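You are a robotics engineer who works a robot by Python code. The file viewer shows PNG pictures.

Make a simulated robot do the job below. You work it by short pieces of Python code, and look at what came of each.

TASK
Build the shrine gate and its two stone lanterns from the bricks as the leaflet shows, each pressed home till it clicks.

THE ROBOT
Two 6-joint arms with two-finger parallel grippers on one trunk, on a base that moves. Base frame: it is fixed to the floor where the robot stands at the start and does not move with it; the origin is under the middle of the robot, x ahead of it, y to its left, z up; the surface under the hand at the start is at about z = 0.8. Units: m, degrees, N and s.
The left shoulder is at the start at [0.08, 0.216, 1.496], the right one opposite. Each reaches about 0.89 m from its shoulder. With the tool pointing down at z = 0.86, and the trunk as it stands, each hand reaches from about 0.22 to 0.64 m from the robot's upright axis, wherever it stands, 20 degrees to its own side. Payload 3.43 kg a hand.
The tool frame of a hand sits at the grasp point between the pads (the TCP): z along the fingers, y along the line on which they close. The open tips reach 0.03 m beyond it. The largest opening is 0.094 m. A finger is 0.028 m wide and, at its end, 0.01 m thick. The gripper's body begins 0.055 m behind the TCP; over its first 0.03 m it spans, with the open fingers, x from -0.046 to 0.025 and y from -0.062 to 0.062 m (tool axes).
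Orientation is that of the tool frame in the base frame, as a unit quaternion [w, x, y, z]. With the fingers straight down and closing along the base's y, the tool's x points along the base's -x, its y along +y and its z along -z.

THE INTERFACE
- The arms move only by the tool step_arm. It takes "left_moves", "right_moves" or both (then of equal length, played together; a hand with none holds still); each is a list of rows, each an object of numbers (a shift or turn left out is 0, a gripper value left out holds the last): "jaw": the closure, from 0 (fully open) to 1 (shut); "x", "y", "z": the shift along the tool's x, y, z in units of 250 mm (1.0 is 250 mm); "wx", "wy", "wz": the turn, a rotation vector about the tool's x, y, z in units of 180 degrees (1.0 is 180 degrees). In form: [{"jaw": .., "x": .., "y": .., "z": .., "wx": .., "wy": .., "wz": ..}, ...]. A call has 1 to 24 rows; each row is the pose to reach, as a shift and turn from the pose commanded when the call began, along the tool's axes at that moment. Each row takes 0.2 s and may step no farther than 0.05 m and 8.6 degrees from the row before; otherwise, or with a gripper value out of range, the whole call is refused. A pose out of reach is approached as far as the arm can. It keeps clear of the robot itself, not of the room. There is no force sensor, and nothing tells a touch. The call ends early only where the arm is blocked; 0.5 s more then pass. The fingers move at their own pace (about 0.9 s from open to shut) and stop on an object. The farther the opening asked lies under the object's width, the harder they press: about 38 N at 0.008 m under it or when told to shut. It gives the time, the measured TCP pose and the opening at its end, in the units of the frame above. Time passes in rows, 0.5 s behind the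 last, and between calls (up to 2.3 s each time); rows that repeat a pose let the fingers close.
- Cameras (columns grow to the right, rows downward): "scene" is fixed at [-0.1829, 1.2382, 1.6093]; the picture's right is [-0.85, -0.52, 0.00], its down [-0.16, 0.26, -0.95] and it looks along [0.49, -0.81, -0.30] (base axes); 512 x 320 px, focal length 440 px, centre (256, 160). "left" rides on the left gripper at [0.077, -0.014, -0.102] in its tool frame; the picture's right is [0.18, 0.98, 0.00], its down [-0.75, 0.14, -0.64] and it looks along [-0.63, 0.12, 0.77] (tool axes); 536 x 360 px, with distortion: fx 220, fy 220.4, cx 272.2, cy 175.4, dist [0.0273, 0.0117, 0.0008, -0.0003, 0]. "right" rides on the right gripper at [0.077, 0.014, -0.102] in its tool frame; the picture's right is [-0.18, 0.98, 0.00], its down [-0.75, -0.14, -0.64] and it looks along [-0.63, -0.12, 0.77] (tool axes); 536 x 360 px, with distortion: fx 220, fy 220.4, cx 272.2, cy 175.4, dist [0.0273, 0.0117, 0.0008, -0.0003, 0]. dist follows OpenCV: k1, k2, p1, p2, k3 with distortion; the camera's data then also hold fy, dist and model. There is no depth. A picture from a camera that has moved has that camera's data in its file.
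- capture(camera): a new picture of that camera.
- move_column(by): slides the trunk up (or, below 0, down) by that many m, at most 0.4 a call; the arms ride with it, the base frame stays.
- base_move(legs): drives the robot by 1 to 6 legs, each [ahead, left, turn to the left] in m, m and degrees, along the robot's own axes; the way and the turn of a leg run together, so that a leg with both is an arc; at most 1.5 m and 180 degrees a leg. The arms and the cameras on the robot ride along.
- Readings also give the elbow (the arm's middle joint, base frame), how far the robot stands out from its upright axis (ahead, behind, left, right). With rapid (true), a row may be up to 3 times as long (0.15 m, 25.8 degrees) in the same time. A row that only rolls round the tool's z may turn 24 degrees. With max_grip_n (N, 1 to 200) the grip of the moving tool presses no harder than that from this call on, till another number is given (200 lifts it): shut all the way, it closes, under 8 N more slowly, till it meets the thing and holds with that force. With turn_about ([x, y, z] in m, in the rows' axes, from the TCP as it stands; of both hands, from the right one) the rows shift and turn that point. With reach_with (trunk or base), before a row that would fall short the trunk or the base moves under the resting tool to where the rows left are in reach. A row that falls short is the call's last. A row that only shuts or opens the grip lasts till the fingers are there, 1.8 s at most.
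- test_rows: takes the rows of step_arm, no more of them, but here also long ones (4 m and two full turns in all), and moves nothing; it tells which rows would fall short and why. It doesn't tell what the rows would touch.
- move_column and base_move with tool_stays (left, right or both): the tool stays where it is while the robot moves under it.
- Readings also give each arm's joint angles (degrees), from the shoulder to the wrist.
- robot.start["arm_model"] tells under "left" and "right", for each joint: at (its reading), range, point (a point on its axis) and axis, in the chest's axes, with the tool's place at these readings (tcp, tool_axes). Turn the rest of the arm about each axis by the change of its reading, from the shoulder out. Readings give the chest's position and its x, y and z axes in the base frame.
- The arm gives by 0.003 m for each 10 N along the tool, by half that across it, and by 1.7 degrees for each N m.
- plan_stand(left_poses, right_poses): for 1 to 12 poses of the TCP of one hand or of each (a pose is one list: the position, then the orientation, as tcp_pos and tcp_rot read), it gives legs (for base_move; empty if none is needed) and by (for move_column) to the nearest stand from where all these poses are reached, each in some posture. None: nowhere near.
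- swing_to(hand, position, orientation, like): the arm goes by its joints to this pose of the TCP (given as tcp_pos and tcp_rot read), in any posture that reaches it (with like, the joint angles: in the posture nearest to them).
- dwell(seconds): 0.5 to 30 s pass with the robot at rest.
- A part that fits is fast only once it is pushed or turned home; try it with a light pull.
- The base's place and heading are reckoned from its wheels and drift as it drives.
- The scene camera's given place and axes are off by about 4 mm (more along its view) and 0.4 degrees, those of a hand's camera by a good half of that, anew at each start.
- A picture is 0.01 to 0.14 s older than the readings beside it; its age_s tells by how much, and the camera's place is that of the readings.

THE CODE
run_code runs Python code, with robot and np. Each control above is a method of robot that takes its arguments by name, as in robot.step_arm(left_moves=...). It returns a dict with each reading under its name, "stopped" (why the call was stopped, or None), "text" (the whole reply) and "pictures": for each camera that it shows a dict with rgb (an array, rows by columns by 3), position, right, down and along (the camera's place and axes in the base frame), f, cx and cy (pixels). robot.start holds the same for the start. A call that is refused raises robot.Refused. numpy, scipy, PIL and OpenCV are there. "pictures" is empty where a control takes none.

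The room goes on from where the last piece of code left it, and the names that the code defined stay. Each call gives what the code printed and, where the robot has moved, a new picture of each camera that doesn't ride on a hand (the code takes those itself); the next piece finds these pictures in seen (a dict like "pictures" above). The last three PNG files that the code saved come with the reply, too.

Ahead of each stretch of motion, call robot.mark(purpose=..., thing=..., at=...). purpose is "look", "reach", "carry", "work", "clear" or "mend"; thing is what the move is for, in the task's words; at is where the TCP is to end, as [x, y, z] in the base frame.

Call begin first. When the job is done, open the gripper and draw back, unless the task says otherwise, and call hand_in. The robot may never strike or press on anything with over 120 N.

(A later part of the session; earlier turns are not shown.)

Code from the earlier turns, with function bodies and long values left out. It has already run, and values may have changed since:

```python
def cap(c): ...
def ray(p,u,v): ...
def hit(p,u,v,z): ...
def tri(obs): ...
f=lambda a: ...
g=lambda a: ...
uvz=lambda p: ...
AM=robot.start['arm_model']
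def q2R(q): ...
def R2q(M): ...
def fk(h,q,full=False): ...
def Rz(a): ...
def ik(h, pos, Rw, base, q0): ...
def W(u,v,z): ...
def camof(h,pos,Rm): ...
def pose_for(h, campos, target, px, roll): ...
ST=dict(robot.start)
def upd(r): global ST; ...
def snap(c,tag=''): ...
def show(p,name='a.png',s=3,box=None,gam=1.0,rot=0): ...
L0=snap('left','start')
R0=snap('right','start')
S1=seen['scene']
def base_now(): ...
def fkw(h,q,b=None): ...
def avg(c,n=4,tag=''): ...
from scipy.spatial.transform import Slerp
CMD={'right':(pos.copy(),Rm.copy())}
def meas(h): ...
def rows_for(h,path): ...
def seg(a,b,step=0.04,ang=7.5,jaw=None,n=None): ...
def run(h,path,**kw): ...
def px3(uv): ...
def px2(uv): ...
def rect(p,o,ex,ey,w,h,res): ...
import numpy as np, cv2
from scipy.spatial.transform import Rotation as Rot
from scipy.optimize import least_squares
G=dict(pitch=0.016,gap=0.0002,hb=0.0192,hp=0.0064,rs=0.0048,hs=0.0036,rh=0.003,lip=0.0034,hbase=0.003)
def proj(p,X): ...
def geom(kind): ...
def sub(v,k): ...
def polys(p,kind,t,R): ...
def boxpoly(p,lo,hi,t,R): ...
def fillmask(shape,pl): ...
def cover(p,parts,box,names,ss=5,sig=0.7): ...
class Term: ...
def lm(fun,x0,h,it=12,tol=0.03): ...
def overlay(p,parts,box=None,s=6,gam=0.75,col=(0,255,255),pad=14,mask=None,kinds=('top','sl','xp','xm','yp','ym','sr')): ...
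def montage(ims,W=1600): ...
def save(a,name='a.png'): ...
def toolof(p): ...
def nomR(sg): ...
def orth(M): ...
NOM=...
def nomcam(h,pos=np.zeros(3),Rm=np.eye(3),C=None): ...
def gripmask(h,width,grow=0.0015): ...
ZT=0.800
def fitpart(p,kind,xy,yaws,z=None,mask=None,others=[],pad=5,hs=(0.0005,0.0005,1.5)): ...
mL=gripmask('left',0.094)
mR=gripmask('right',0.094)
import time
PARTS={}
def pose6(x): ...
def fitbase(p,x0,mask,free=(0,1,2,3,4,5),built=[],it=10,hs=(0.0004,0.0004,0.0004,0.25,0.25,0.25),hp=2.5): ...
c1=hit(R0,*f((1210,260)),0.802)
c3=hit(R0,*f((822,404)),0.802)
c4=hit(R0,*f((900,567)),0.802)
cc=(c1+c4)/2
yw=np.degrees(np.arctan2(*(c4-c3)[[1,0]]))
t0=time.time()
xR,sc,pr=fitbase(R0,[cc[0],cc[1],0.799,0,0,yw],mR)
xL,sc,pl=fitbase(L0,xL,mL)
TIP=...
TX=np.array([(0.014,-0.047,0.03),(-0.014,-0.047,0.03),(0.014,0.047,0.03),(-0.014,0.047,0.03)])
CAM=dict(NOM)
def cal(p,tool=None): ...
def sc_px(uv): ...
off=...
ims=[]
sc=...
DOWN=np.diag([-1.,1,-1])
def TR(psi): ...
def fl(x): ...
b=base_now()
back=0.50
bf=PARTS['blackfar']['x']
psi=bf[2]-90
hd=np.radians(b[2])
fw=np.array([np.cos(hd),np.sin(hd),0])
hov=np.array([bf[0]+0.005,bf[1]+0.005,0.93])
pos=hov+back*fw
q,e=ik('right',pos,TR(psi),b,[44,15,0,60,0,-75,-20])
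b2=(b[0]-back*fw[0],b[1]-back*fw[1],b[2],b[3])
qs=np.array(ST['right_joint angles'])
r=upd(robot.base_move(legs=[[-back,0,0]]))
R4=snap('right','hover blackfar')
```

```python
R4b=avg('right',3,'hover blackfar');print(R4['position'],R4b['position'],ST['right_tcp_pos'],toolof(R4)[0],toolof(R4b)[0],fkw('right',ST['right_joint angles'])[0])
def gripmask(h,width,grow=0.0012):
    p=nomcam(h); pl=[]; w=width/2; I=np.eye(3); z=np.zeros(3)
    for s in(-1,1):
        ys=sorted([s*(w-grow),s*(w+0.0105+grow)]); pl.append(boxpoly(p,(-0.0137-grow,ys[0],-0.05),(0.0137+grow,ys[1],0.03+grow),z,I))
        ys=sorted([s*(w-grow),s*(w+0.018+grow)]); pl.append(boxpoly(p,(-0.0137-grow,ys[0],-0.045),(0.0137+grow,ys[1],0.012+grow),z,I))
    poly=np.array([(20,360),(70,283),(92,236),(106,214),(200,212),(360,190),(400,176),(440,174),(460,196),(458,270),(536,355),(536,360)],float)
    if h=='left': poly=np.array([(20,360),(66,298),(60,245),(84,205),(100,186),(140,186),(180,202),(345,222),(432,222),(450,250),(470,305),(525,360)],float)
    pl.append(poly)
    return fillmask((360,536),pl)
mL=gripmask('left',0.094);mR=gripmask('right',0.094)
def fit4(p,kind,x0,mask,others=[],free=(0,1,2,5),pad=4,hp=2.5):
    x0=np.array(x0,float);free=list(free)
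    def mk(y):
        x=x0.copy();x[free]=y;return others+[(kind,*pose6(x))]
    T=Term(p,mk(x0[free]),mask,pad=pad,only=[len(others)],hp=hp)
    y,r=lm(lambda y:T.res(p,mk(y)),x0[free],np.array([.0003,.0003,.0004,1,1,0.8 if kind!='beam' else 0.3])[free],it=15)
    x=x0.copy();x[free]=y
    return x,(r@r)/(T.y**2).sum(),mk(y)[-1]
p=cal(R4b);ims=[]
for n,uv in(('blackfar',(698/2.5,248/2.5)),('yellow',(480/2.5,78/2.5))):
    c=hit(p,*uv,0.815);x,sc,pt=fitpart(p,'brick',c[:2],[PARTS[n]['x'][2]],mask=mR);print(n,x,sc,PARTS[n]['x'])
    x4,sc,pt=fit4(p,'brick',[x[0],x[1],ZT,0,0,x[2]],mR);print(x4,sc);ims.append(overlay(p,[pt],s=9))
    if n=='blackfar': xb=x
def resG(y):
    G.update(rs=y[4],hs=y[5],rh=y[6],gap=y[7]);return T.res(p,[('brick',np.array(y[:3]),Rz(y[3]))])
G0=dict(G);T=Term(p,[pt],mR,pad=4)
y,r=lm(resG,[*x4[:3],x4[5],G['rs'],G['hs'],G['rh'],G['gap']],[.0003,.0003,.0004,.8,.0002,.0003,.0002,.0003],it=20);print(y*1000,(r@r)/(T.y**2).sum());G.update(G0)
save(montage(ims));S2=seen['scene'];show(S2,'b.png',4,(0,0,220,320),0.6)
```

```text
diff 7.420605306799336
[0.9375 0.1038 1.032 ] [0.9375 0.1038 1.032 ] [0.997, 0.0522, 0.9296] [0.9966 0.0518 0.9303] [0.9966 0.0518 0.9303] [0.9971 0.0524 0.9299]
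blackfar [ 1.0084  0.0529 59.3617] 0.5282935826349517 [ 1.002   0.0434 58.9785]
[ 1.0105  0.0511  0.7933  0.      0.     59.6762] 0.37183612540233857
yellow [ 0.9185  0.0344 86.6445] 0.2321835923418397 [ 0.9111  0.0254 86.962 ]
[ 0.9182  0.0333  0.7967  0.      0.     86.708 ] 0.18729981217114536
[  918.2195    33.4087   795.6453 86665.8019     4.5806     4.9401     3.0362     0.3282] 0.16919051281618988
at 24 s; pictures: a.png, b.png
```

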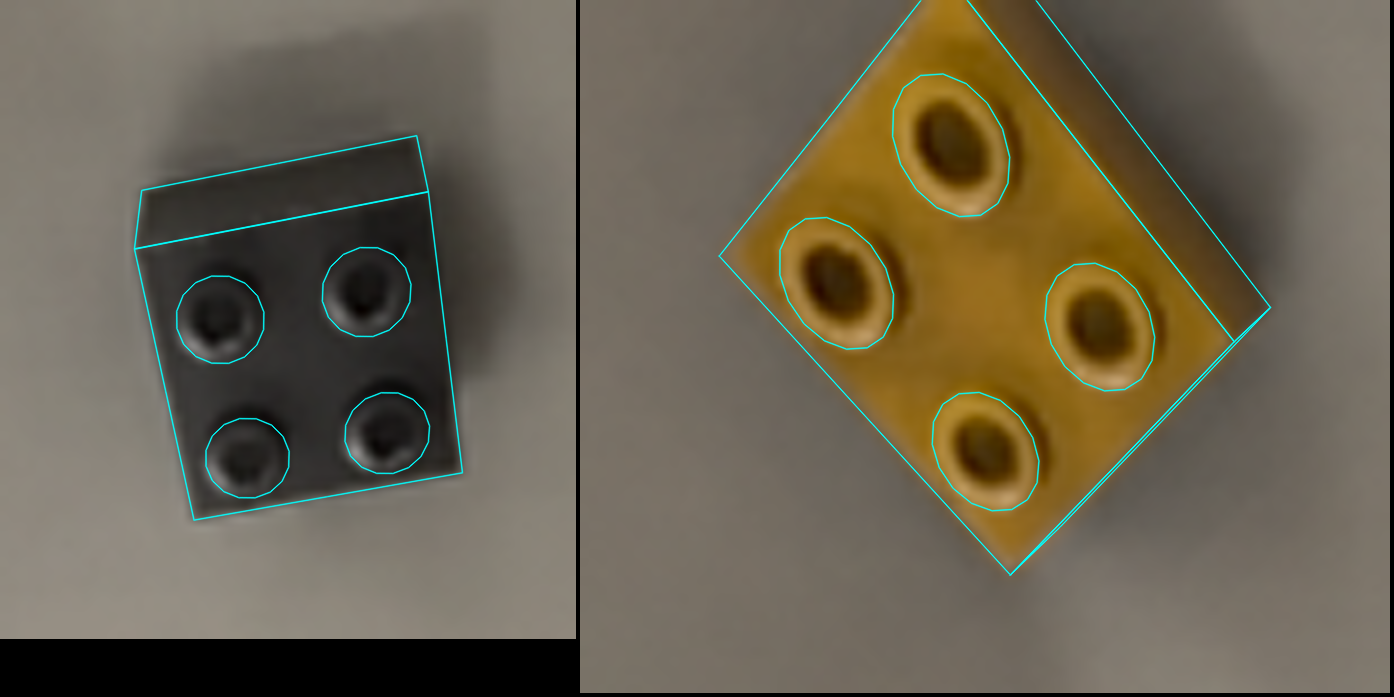

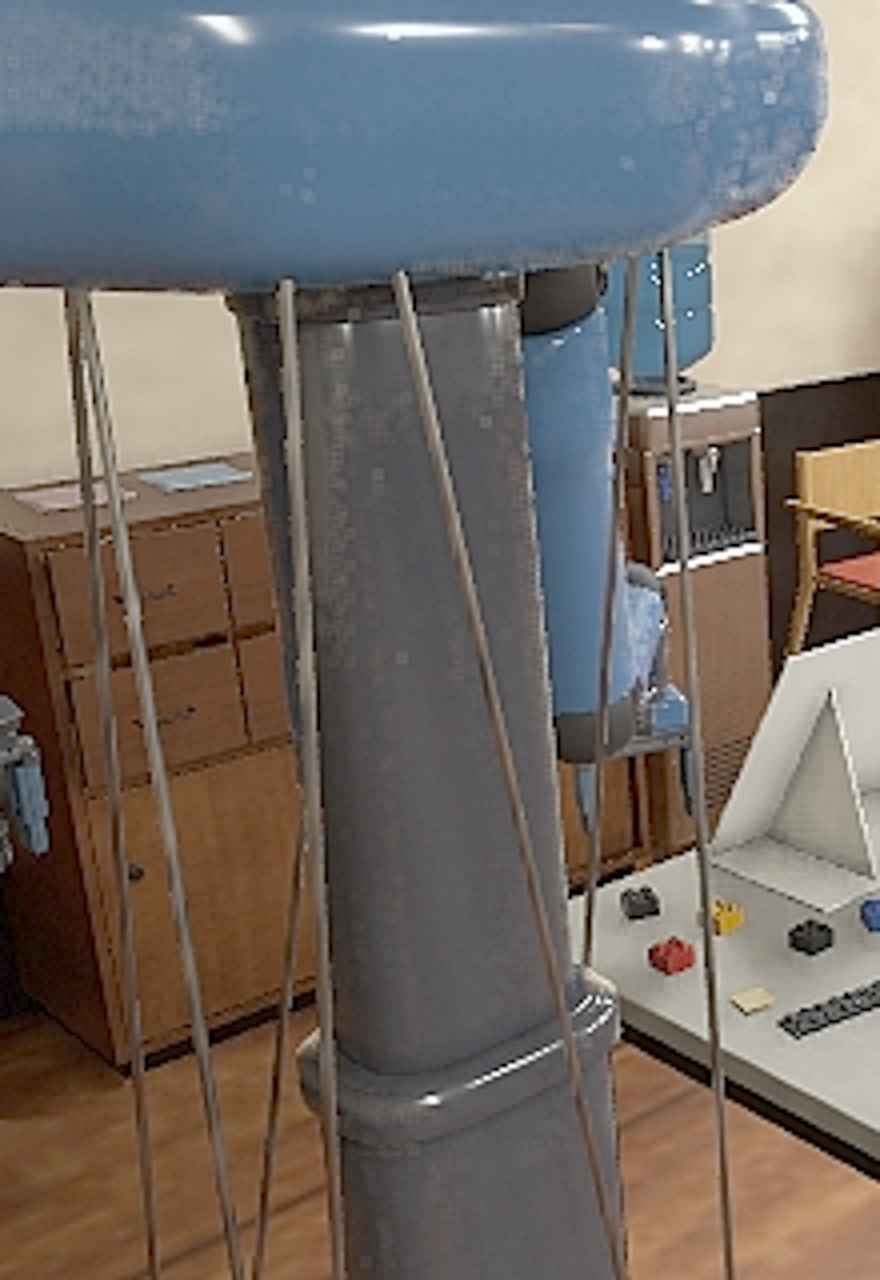

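```python
G.update(rs=0.0047,hs=0.0045,gap=0.0005)
def jw(w): return float(np.clip(1-w/0.094,0,1))
def psi_of(Rm): return float(np.degrees(np.arctan2(-Rm[0,1],Rm[1,1])))
def timed(pts,Rs,vmax=0.046,wmax=8.2,acc=0.018,dec=0.012,v0=0.0,v1=0.0):
    # pts: dense positions, Rs: dense rotations -> rows with eased spacing
    pts=np.array(pts); dp=np.linalg.norm(np.diff(pts,axis=0),axis=1)
    da=np.degrees((Rs[1:]*Rs[:-1].inv()).magnitude())
    s=np.r_[0,np.cumsum(np.maximum(np.maximum(dp,da*vmax/wmax),1e-9))]; Ltot=s[-1]
    for n in range(1,80):
        st=np.array([min(vmax,v0+acc*(i+1),v1+dec*(n-i)) for i in range(n)])
        if st.sum()>=Ltot-1e-9: break
    tt=np.cumsum(st)*Ltot/st.sum(); tt[-1]=Ltot
    sl=Slerp(s,Rs)
    return [(np.array([np.interp(t,s,pts[:,k]) for k in range(3)]),sl(min(t,Ltot)).as_matrix(),None) for t in tt]
def bez(ctrl,n=80):
    c=np.array(ctrl,float); t=np.linspace(0,1,n)[:,None]; from math import comb
    m=len(c)-1; return sum(comb(m,i)*(1-t)**(m-i)*t**i*c[i] for i in range(m+1))
def sstep(t,a,b):
    x=np.clip((t-a)/(b-a),0,1); return x
def curve(ctrl,psi0,psi1,rot=(0.0,1.0),**kw):
    pts=bez(ctrl); t=np.linspace(0,1,len(pts)); ps=psi0+(psi1-psi0)*sstep(t,*rot)
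    return timed(pts,Rot.from_matrix([TR(a) for a in ps]),**kw)
def setjaw(path,j,i=0):
    return [(p,Rm,j if k>=i else j0) for k,(p,Rm,j0) in enumerate(path)]
Z=np.array([0,0,1.])
p=cal(R4b);x,sc,pt=fit4(p,'brick',[xb[0],xb[1],ZT,0,0,xb[2]],mR,free=(0,1,5));print(x,sc)
t0_,R0_=toolof(R4b);PSI={'right':psi_of(R0_)};print(PSI)
CMD['right']=(t0_,TR(PSI['right']))
tg=np.array([x[0]+0.0005,x[1],ZT+0.039]);ps=x[5]-90
path=setjaw(curve([t0_,tg+0.05*Z,tg],PSI['right'],ps,(0,0.6),dec=0.008),jw(0.06))
path+=[(tg,TR(ps),1.0)]
robot.mark(purpose='reach',thing='black brick',at=fl(tg))
run('right',path);PSI['right']=ps
R5=snap('right','gripped blackfar')
up=tg+0.11*Z
robot.mark(purpose='carry',thing='black brick',at=fl(up))
if 0.027<ST['right_grip_width']<0.034: run('right',curve([tg,up],ps,ps))
R6=snap('right','held blackfar')
save(montage([overlay(q_,[],(180,40,380,220),4) for q_ in (R5,R6)],1700))
```

```text
[ 1.0083  0.0529  0.8     0.      0.     59.4456] 0.44949895637136794
{'right': -30.605983906151934}
right t 26.4 pos [1.0093 0.0522 0.8381] err mm [ 0.5 -0.7 -0.9] rot err [-0.22  0.06 -0.05] grip 0.0303
right t 27.8 pos [1.0117 0.0528 0.9483] err mm [ 2.9 -0.1 -0.7] rot err [-0.22  0.06 -0.05] grip 0.0303
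at 28 s; pictures: scene, a.png
```

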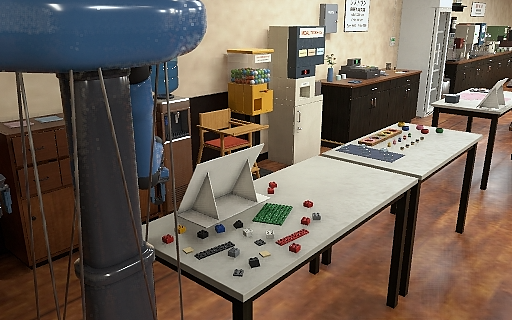

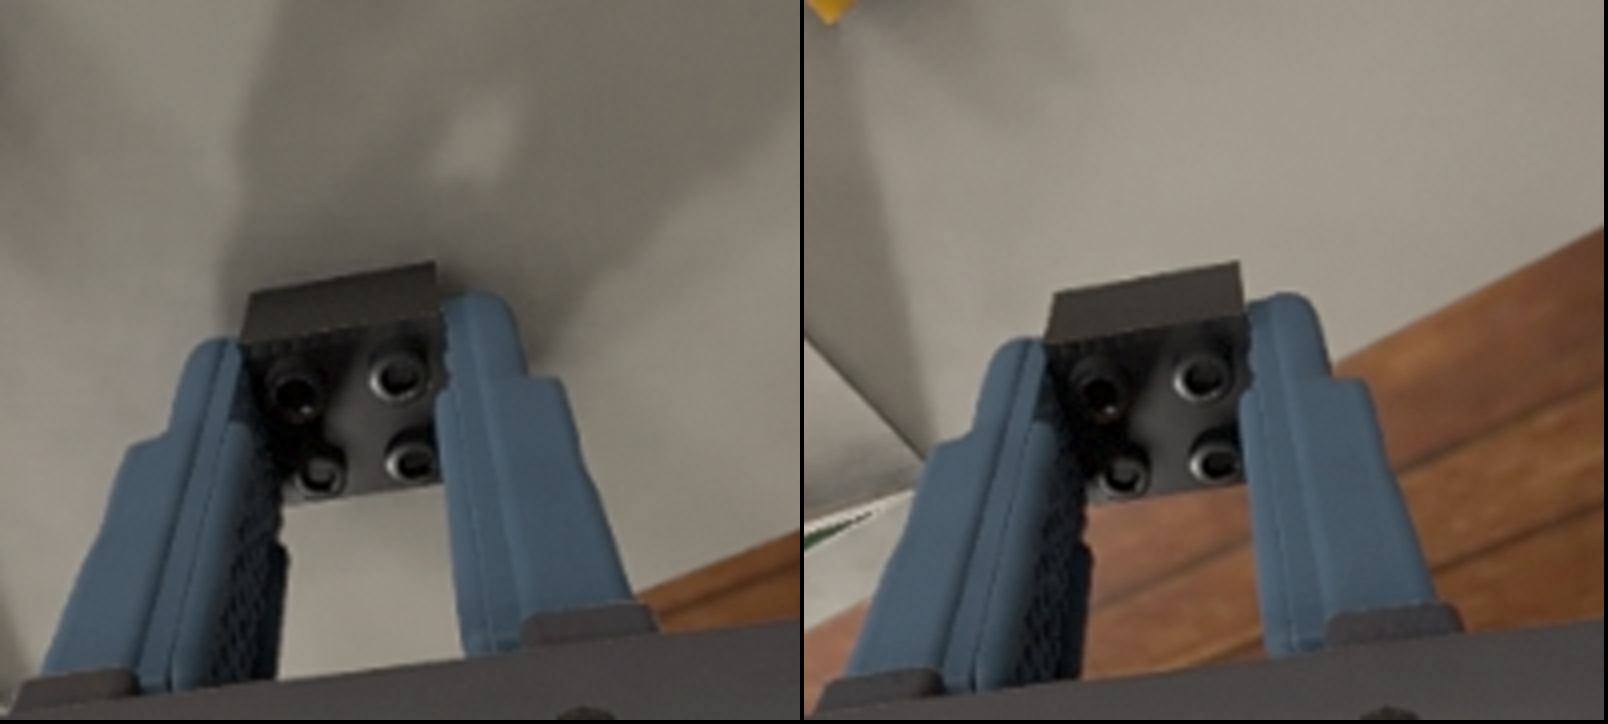

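```python
def heldcam(p):
    # camera in a frame in which the tool stands at the origin, pointing down, psi=0
    q=dict(p);q.update(nomcam(p['cam'],np.zeros(3),DOWN));return q
pc=heldcam(R6);m=gripmask('right',0.0303,0.0008)
for free in((0,1,2),(0,1,2,5),(0,1,2,3,4,5)):
    x,sc,pt=fit4(pc,'brick',[0,0,-0.038,0,0,0],m,free=free);print(x*[1000,1000,1000,1,1,1],sc)
save(overlay(pc,[pt],s=9,mask=m))
print(toolof(R5)[0],toolof(R6)[0])
# planar reach model
def planar(h):
    T=[]
    for q2 in np.arange(-66,124,1.0):
        for q4 in np.arange(22,147,1.0):
            if abs(q2+q4)<=113.5: T.append((q2,q4))
    T=np.array(T);m=AM[h];P0=np.array(m['point']);sh=P0[1];e=P0[3]-sh;w=P0[5]-P0[3]
    e2=np.hypot(*e[:2])+1j*e[2];w2=np.hypot(*w[:2])+1j*w[2]
    d2=np.radians(T[:,0]-m['at'][1]);d4=np.radians(T[:,1]-m['at'][3])
    z=e2*np.exp(1j*d2)+w2*np.exp(1j*(d2+d4))-0.205j
    return T,z
T_,z_=planar('left')
for zt in (0.832,0.87,0.90,0.93,0.96):
    print('tcp z',zt,[ (zc,tuple(np.round([z_[k].real.min(),z_[k].real.max()],3).tolist())) for zc in (1.25,1.29,1.33,1.37,1.41,1.45,1.49) for k in [np.abs(z_.imag-(zt-zc))<0.002] if k.any()])
```

```text
[  0.9148  -0.5386 -43.0911   0.       0.       0.    ] 0.5046375632453154
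[  0.8309  -0.5275 -43.0435   0.       0.      -0.4545] 0.5039046057001313
[  0.9175  -0.4682 -43.0692   0.2329  -0.3389  -0.2549] 0.502293764678491
[1.0106 0.0518 0.8384] [1.0108 0.0526 0.9473]
tcp z 0.832 [(1.25, (0.51, 0.647)), (1.29, (0.098, 0.633)), (1.33, (-0.017, 0.595)), (1.37, (-0.035, 0.594)), (1.41, (-0.059, 0.57)), (1.45, (-0.542, 0.542)), (1.49, (-0.508, 0.509))]
tcp z 0.87 [(1.25, (0.565, 0.659)), (1.29, (0.504, 0.647)), (1.33, (0.093, 0.627)), (1.37, (-0.017, 0.614)), (1.41, (-0.035, 0.579)), (1.45, (-0.063, 0.57)), (1.49, (-0.539, 0.539))]
tcp z 0.9 [(1.25, (0.585, 0.666)), (1.29, (0.545, 0.656)), (1.33, (0.488, 0.643)), (1.37, (0.061, 0.629)), (1.41, (-0.021, 0.609)), (1.45, (-0.041, 0.588)), (1.49, (-0.563, 0.563))]
tcp z 0.93 [(1.25, (0.608, 0.672)), (1.29, (0.577, 0.663)), (1.33, (0.535, 0.653)), (1.37, (0.136, 0.639)), (1.41, (0.027, 0.624)), (1.45, (-0.025, 0.595)), (1.49, (-0.047, 0.582))]
tcp z 0.96 [(1.25, (0.638, 0.676)), (1.29, (0.601, 0.67)), (1.33, (0.568, 0.656)), (1.37, (0.52, 0.644)), (1.41, (0.119, 0.635)), (1.45, (-0.013, 0.619)), (1.49, (-0.03, 0.587))]
at 28 s; pictures: a.png
```

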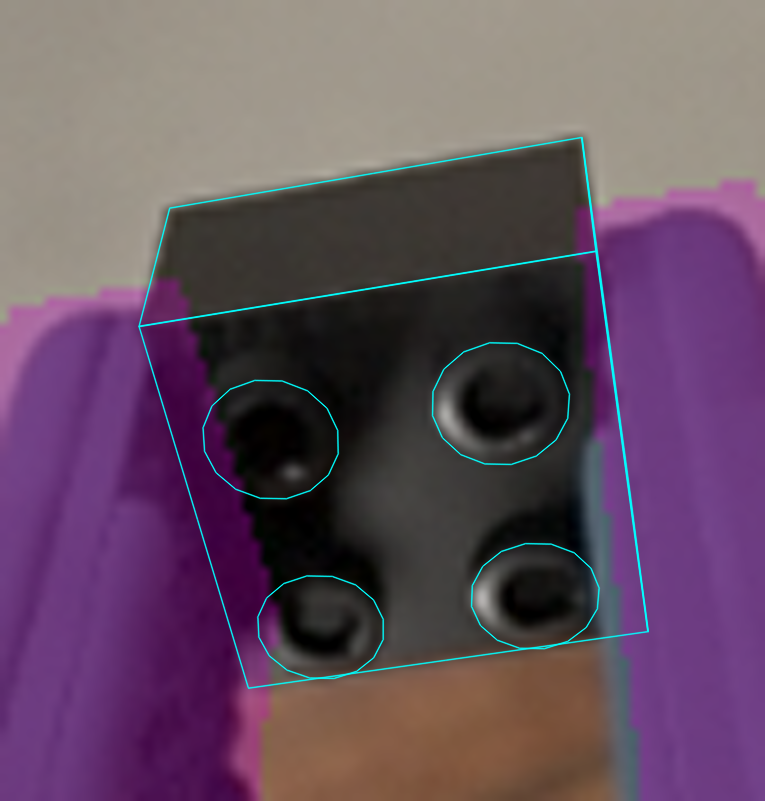

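```python
b=base_now();print(uvz(np.array([b[0],b[1],0])),b)
robot.mark(purpose='carry',thing='black brick',at=fl(W(0.59,-0.63,0.95)))
r=upd(robot.base_move(legs=[[-0.61,0,0],[0,-0.80,0],[0.23,-0.055,1.5]]));print(r['text'])
b=base_now();print(uvz(np.array([b[0],b[1],0])),b)
L2=snap('left','stand');R7=snap('right','stand')
show(L2,'a.png',3);show(R7,'b.png',2)
```

```text
[0.5912 0.7223 0.    ] (0.7076, 0.6087, np.float64(-9.746778359653641), 1.4949)
clock: 38.5
left_tcp_pos: [0.6719, -0.198, 1.0478]
left_tcp_rot: [0.0, 0.084, 0.996, 0.0]
left_grip_width: 0.094
left_joint angles: [-19.7, 15.8, 0.0, 98.1, 0.0, -114.0, 19.7]
left_elbow: [0.4059, -0.0501, 1.1572]
right_tcp_pos: [0.4784, -0.7357, 0.9487]
right_tcp_rot: [0.001, 0.262, 0.965, -0.002]
right_grip_width: 0.0303
right_joint angles: [41.8, 10.1, 0.0, 88.0, -0.2, -98.0, -20.9]
right_elbow: [0.278, -0.4869, 1.1436]
trunk travel left (down, up): [-0.827, 0.013]
robot x, y, heading: [0.1724, -0.1794, -9.3]
stands out: [0.543, 0.409, 0.353, 0.549]
chest position: [0.1726, -0.1828, 1.4954]
chest axes: [[0.9861, -0.1661, 0.0008], [0.1661, 0.9861, 0.0], [-0.0008, 0.0002, 1.0]]
[ 0.2017 -0.1501  0.    ] (0.1726, -0.1828, np.float64(-9.561226491869201), 1.4954)
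at 38 s; pictures: scene, a.png, b.png
```

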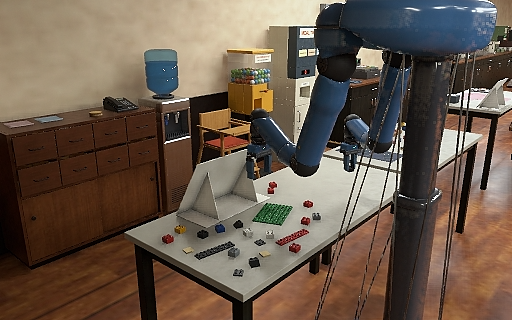

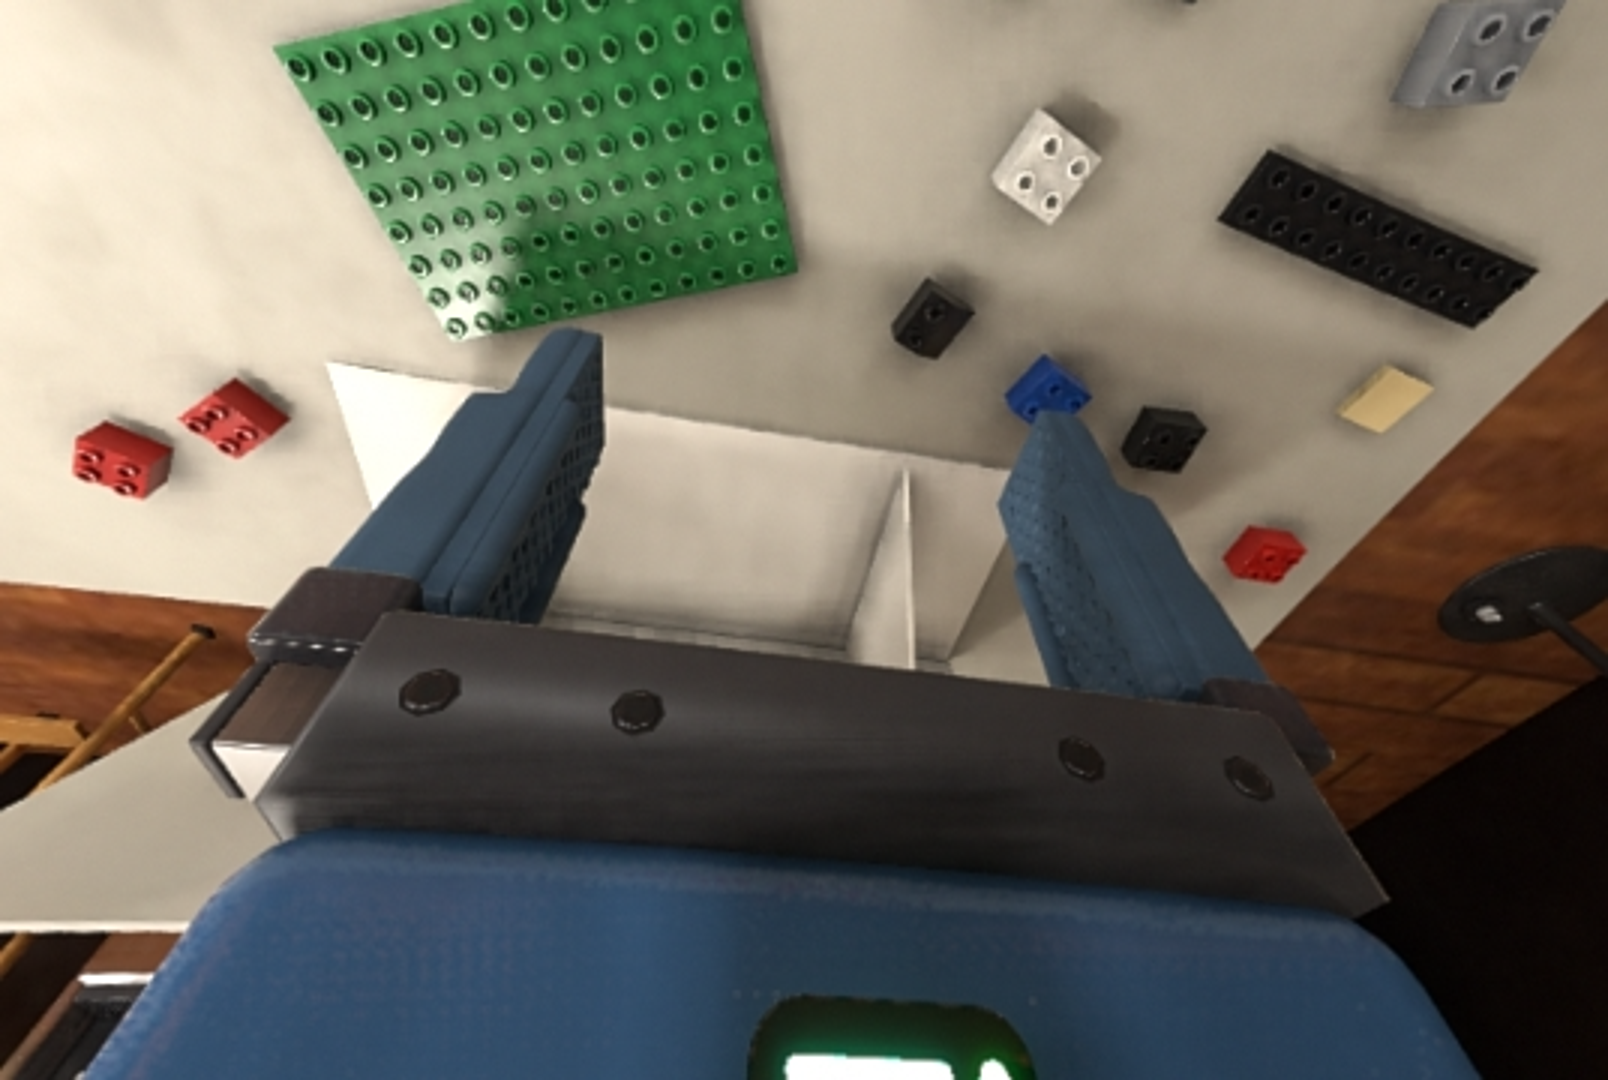

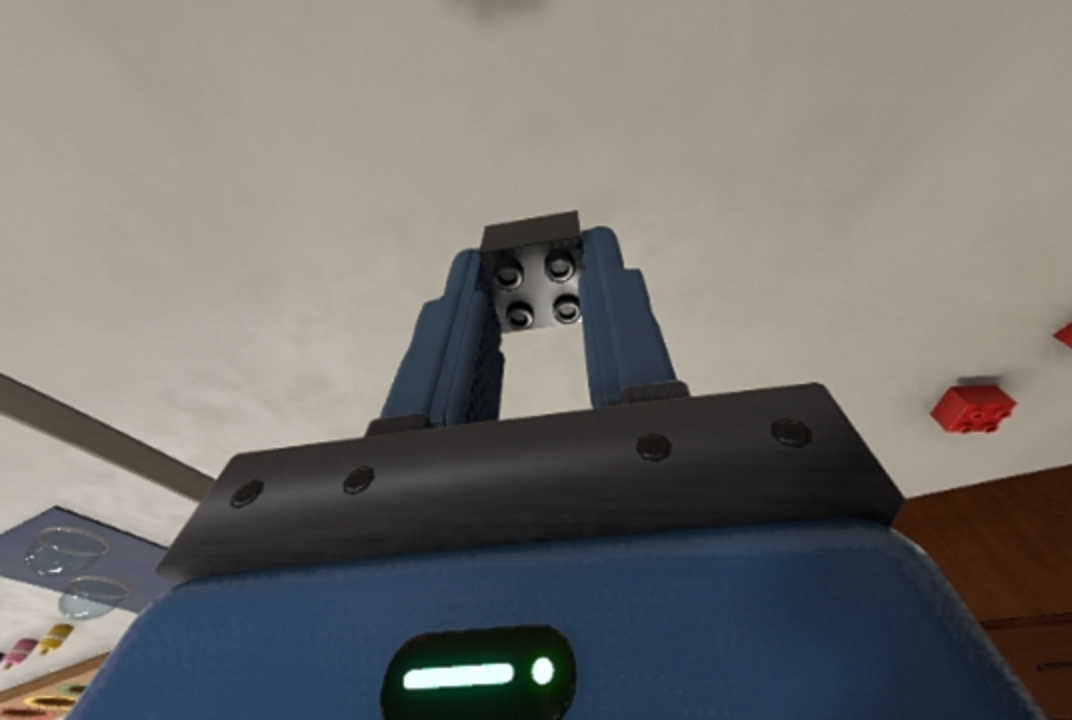

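```python
L2=avg('left',3,'stand');p2=cal(L2)
c1=hit(p2,*f((275,46)),0.803);c2=hit(p2,*f((797,272)),0.803);c3=hit(p2,*f((448,342)),0.803)
cc=(c1+c2)/2;yw=np.degrees(np.arctan2(*(c3-c1)[[1,0]]));print(cc,yw)
xb2,sc,pb2=fitbase(p2,[cc[0],cc[1],0.8,0,0,yw],mL);print('L2',xb2,sc)
xb0,sc,pb0=fitbase(cal(L0),xR,mL);print('L0',xb0,sc)
xbr,sc,pbr=fitbase(cal(R0),xR,mR);print('R0',xbr,sc)
def inbase(p,xb):
    # camera in plate frame (origin under plate centre)
    t,Rm=pose6(xb);q=dict(p);q.update(position=Rm.T@(p['position']-t),right=Rm.T@p['right'],down=Rm.T@p['down'],along=Rm.T@p['along']);return q
# level fits
xb2,_,_=fitbase(p2,[*xb2[:3],0,0,xb2[5]],mL,free=(0,1,2,5));xb0,_,_=fitbase(cal(L0),[*xb0[:3],0,0,xb0[5]],mL,free=(0,1,2,5));xbr,_,_=fitbase(cal(R0),[*xbr[:3],0,0,xbr[5]],mR,free=(0,1,2,5))
print(xb2,xb0,xbr)
# free-height fits of the beams
for nm,p,m,xb in(('L0',cal(L0),mL,xb0),):
    for n in('redbeam','blackbeam'):
        x=PARTS[n]['x'];print(nm,n,fit4(p,'beam',[x[0],x[1],ZT,0,0,x[2]],m)[:2])
def old2new(x):
    d=xb2[5]-xb0[5];q=Rz(d)[:2,:2]@(np.array(x[:2])-xb0[:2])+xb2[:2];return np.array([q[0],q[1],x[2]+d])
x=old2new(PARTS['blackbeam']['x']);x,sc,pt=fitpart(p2,'beam',x[:2],[x[2]],mask=mL,hs=(.0005,.0005,.5));print('L2 blackbeam',fit4(p2,'beam',[x[0],x[1],ZT,0,0,x[2]],mL)[:2])
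# two/three view fits in the plate frame
views=[(inbase(p2,xb2),mL),(inbase(cal(L0),xb0),mL),(inbase(cal(R0),xbr),mR)]
def multi(n,vs):
    k=PARTS[n]['kind'];x=PARTS[n]['x'];t=Rz(-xb0[5])@(np.r_[x[:2],0]-np.r_[xb0[:2],0]);x0=[t[0],t[1],0,x[2]-xb0[5]]
    mk=lambda y:[(k,np.array(y[:3]),Rz(y[3]))]
    for hp,pad,hh in((5,8,3),(2.5,4,1)):
        Ts=[Term(views[i][0],mk(x0),views[i][1],pad=pad,hp=hp) for i in vs]
        x0,r=lm(lambda y:np.concatenate([T.res(views[i][0],mk(y))/np.sqrt((T.y**2).mean()) for T,i in zip(Ts,vs)]),x0,np.array([.0003,.0003,.0003,.6])*hh)
    print(n,x0*[1000,1000,1000,1],(r**2).mean())
for n,vs in(('white1',(0,2)),('slope2',(0,2)),('blackbeam',(0,1)),('tan1',(0,1)),('black2',(0,1)),('blue',(0,2)),('grey1',(0,1)),('white2',(1,2))): multi(n,vs)
save(overlay(p2,pb2,s=8))
```

```text
diff 1.7143103924820342
[ 0.6696 -0.3144  0.803 ] 10.532704259220807
L2 [ 0.6697 -0.3151  0.8004 -0.3695 -0.6358 12.32  ] 0.39063274141014026
L0 [ 0.6656 -0.3133  0.7999  0.1845  0.0271 12.3742] 0.3900312976185688
R0 [ 0.6677 -0.312   0.8012  0.1248 -0.1519 12.4373] 0.3219938623465123
[ 0.6695 -0.3149  0.8008  0.      0.     12.3124] [ 0.6655 -0.313   0.8002  0.      0.     12.404 ] [ 0.6678 -0.312   0.8012  0.      0.     12.407 ]
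L0 redbeam (array([  0.4959,  -0.1653,   0.7956,   0.    ,   0.    , -16.8414]), np.float64(0.9298016526233454))
L0 blackbeam (array([  0.6943,   0.0778,   0.7952,   0.    ,   0.    , -19.3548]), np.float64(0.12852290631287597))
L2 blackbeam (array([  0.6985,   0.0779,   0.7963,   0.    ,   0.    , -19.4848]), np.float64(0.18846053926972456))
white1 [ 39.7621 215.2859  -2.5847  47.9629] 0.33255213712244663
slope2 [103.5409 161.4991  -3.37    46.3952] 0.19721579534648118
blackbeam [111.4556 376.7975  -3.5047 -31.78  ] 0.18935447737771985
tan1 [202.2028 408.1528  -1.8826 -34.8001] 0.25147686532580277
black2 [202.2495 287.5323  -2.7691 -20.5909] 0.1255521195371955
blue [158.7902 220.3783  -2.6612 -45.2042] 0.2642746456407581
grey1 [ 35.8098 379.8385  -2.3061 -10.5827] 0.3218996343210733
white2 [-47.5994 205.2893  -3.272   20.424 ] 0.2683239551853856
at 38 s; pictures: a.png
```

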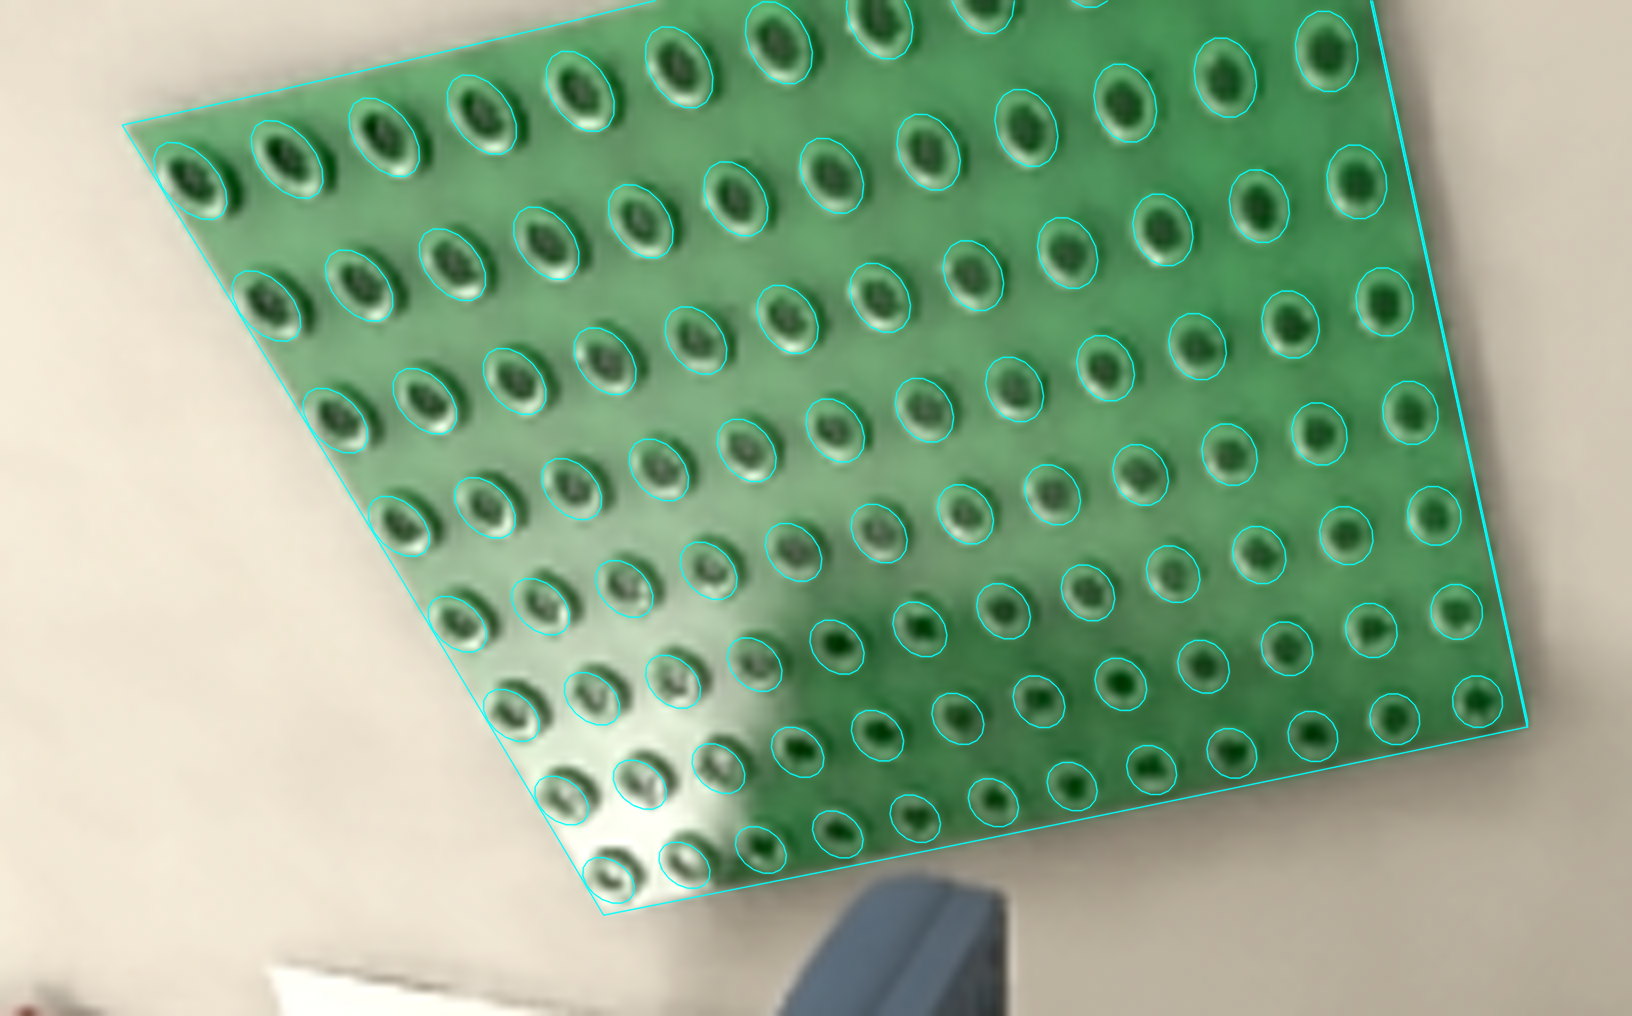

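```python
G['hbase']=0.0064
R7=avg('right',4,'stand')
def rectx(p,h,xpl,y0,y1,z0,z1,res=0.00008):
    pc=nomcam(h);gy,gz=np.meshgrid(np.arange(y0,y1,res),np.arange(z1,z0,-res))
    X=np.stack([np.full(gy.size,xpl),gy.ravel(),gz.ravel()],1);uv=proj(pc,X).astype(np.float32)
    a=cv2.remap(p['rgb'],uv[:,0].reshape(gy.shape),uv[:,1].reshape(gy.shape),cv2.INTER_CUBIC)
    return (255*(a/255)**0.6).astype(np.uint8)
ims=[]
for p,w in((R0,0.094),(R7,0.0303)):
    for s in(-1,1):
        a=rectx(p,'right',0.0136,s*w/2-0.015-0.005*(s<0),s*w/2+0.015+0.005*(s>0),0.0,0.05,0.0001)
        x0=int((0.015+0.005*(s<0))/0.0001);cv2.line(a,(x0,0),(x0,499),(255,255,0),1);cv2.line(a,(0,200),(400,200),(255,255,0),1);ims.append(a)
a=montage(ims);save(cv2.resize(a,None,fx=1.2,fy=1.2))
pc=heldcam(R7);m=gripmask('right',0.0303,0.0008)
x,sc,pt=fit4(pc,'brick',[0,0,-0.042,0,0,0],m);print(x*[1000,1000,1000,1,1,1],sc)
save(overlay(pc,[pt],s=10,pad=25,kinds=()),'b.png')
```

```text
diff 6.151191956882255
[  0.9175  -0.5648 -42.704    0.       0.      -0.4606] 0.5616068022305212
at 38 s; pictures: a.png, b.png
```

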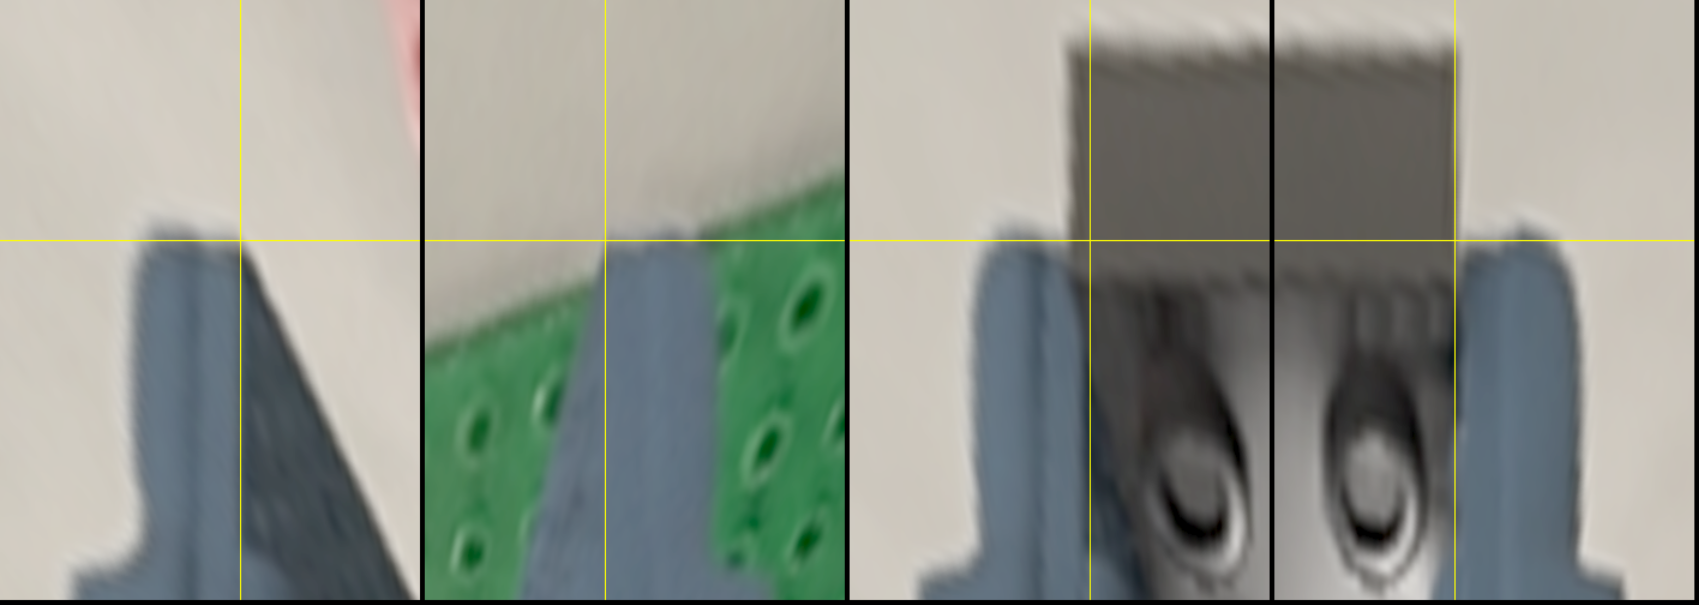

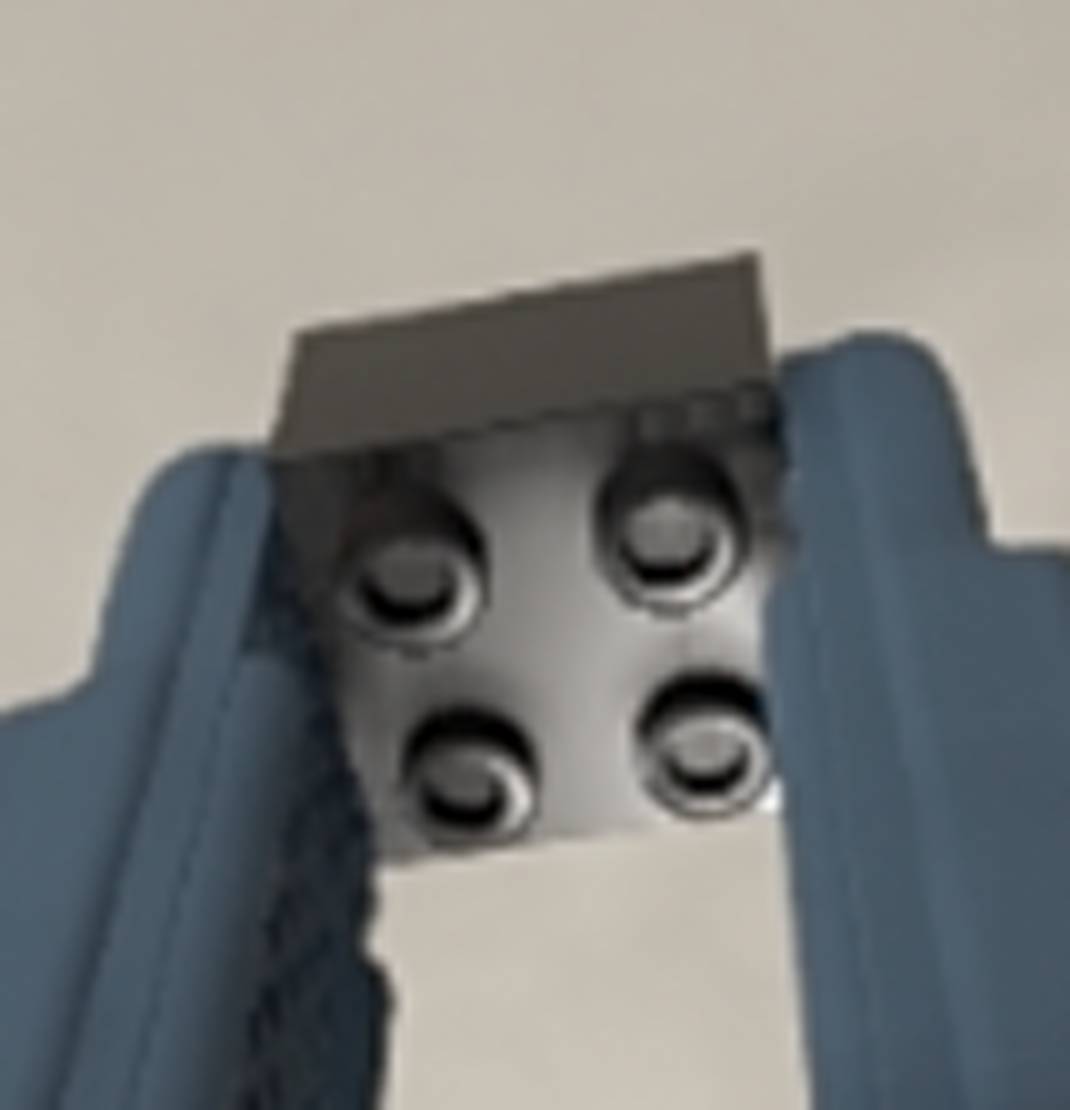

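```python
for x in(xb2,xb0,xbr): x[2]-=0.0034
views=[(inbase(p2,xb2),mL),(inbase(cal(L0),xb0),mL),(inbase(cal(R0),xbr),mR)]
MAP={}
def visible(p,k,t,Rm,m):
    pl=[uv for n,uv in polys(p,k,t,Rm)];pts=np.vstack(pl)
    if ((t-p['position'])@p['along'])<0.03: return 0
    ins=(pts[:,0]>0)&(pts[:,0]<535)&(pts[:,1]>0)&(pts[:,1]<359)
    ii=np.clip(pts.round().astype(int),0,[535,359]);return (ins&~m[ii[:,1],ii[:,0]]).mean()
def refit(n,vs,x0=None,coarse=True,z=0.0):
    k=PARTS[n]['kind'];x0=MAP[n] if x0 is None else x0
    mk=lambda y:[(k,np.array([y[0],y[1],z]),Rz(y[2]))]
    for hp,pad,hh in(((5,8,3),) if coarse else ())+((2.5,4,1),):
        Ts=[Term(v[0],mk(x0),v[1],pad=pad,hp=hp) for v in vs]
        x0,r=lm(lambda y:np.concatenate([T.res(v[0],mk(y))/np.sqrt((T.y**2).mean()) for T,v in zip(Ts,vs)]),x0,np.array([.0003,.0003,.6 if k!='beam' else .25])*hh)
    return x0,(r**2).mean(),mk(x0)
ims=[]
for n,d in PARTS.items():
    if n=='blackfar': continue
    x=d['x'];t=Rz(-xb0[5])@(np.r_[x[:2],0]-np.r_[xb0[:2],0]);x0=np.array([t[0],t[1],x[2]-xb0[5]])
    if n in('red4','red5'):
        c=hit(views[0][0],*f((235,418) if n=='red4' else (122,462)),0.012);x0=fitpart(views[0][0],'brick',c[:2],[0,30,60],z=0,mask=mL)[0]
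    vs=[v for v in views if visible(v[0],d['kind'],np.r_[x0[:2],0],Rz(x0[2]),v[1])>0.55]
    if vs:
        x1,sc,pt=refit(n,vs,x0);ims.append(overlay(vs[0][0],pt,s=3.5 if d['kind']!='beam' else 2,pad=8))
    else: x1,sc=x0,-1
    MAP[n]=x1;print(n,len(vs),x1*[1000,1000,1],(x1-x0)*[1000,1000,1],round(sc,2))
save(montage(ims))
XB={'left':xb2.copy(),'right':xb2.copy()}
def P2W(h,x,y,z=0.0):
    t,Rm=pose6(XB[h]);return t+Rm@np.array([x,y,z])
robot.mark(purpose='reach',thing='tan tile',at=fl(P2W('left',*MAP['tan2'][:2],0.033)))
r=upd(robot.move_column(by=-0.085,tool_stays='right'));print(r['text'])
```

```text
tan2 1 [-70.4296 343.6946  48.2874] [-0.4234  0.4759  0.5358] 0.3
slope1 1 [-56.3366 421.6372 127.261 ] [-0.1185 -0.1082 -0.5485] 0.18
dg2 1 [-23.7443 490.7609  11.8213] [-0.2028 -0.2392 -0.1646] 0.16
grey1 2 [ 36.1272 380.7397 -10.5814] [-1.1596  1.1576 -0.0537] 0.37
white2 2 [-47.5368 205.3738  20.3689] [-0.9356  1.3992 -0.0392] 0.27
dg1 0 [-25.7569 267.4003 -33.7022] [0. 0. 0.] -1
tan1 2 [203.3722 409.1531 -33.8504] [-0.6091  1.7764  0.8997] 0.25
black2 1 [202.7451 287.8557 -20.766 ] [-3.0885  0.7369 -0.2074] 0.12
grey2 1 [-187.3299  -16.9038   19.132 ] [ 0.6141 -0.127   0.1109] 0.26
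red2 1 [-152.6013   41.4291   -7.3311] [ 0.4711 -0.1412  0.4282] 0.23
red3 1 [-125.5359 -136.3712  -30.7331] [0.8532 0.4171 0.0524] 0.29
white1 2 [ 40.1163 215.766   48.3744] [-1.7675  0.0949  0.5091] 0.35
slope2 2 [103.5234 161.4578  46.2211] [-1.0663  1.2778  0.1881] 0.2
blue 1 [159.9544 220.7414 -44.6055] [-0.6564  0.5275  0.275 ] 0.24
yellow 1 [310.5497 278.3646  73.5383] [-1.9798  0.5499 -1.0197] 0.41
red1 0 [-165.7357  277.8131  -13.7801] [0. 0. 0.] -1
redfar 1 [312.6324 366.147  -22.8641] [ 1.2549 -2.9864  5.6058] 0.17
red4 1 [  82.6817 -237.4152   19.5226] [-0.0496  0.1604 -0.0704] 0.31
red5 1 [  96.0486 -319.5471   40.0004] [ 0.0275 -0.0503 -0.8467] 0.28
redbeam 1 [-134.1492  184.4742  -28.8994] [-0.5963  1.7026 -0.1132] 0.29
blackbeam 2 [111.4529 376.7501 -31.8189] [-0.2354  0.819  -0.2877] 0.19
clock: 40.3
left_tcp_pos: [0.6712, -0.1981, 0.9626]
left_tcp_rot: [0.0, 0.084, 0.996, 0.0]
left_grip_width: 0.094
left_joint angles: [-19.7, 15.7, 0.0, 98.0, 0.0, -113.7, 19.7]
left_elbow: [0.4059, -0.0481, 1.0734]
right_tcp_pos: [0.4804, -0.7373, 0.9494]
right_tcp_rot: [0.0, 0.262, 0.965, -0.002]
right_grip_width: 0.0303
right_joint angles: [41.8, 12.2, 0.0, 100.6, -0.2, -112.5, -21.0]
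right_elbow: [0.2896, -0.4971, 1.0652]
trunk travel left (down, up): [-0.742, 0.098]
robot x, y, heading: [0.1725, -0.1795, -9.3]
stands out: [0.544, 0.409, 0.353, 0.55]
chest position: [0.1746, -0.183, 1.4134]
chest axes: [[0.9861, -0.1661, -0.0001], [0.1661, 0.9861, 0.0], [0.0001, 0.0, 1.0]]
at 40 s; pictures: scene, a.png
```

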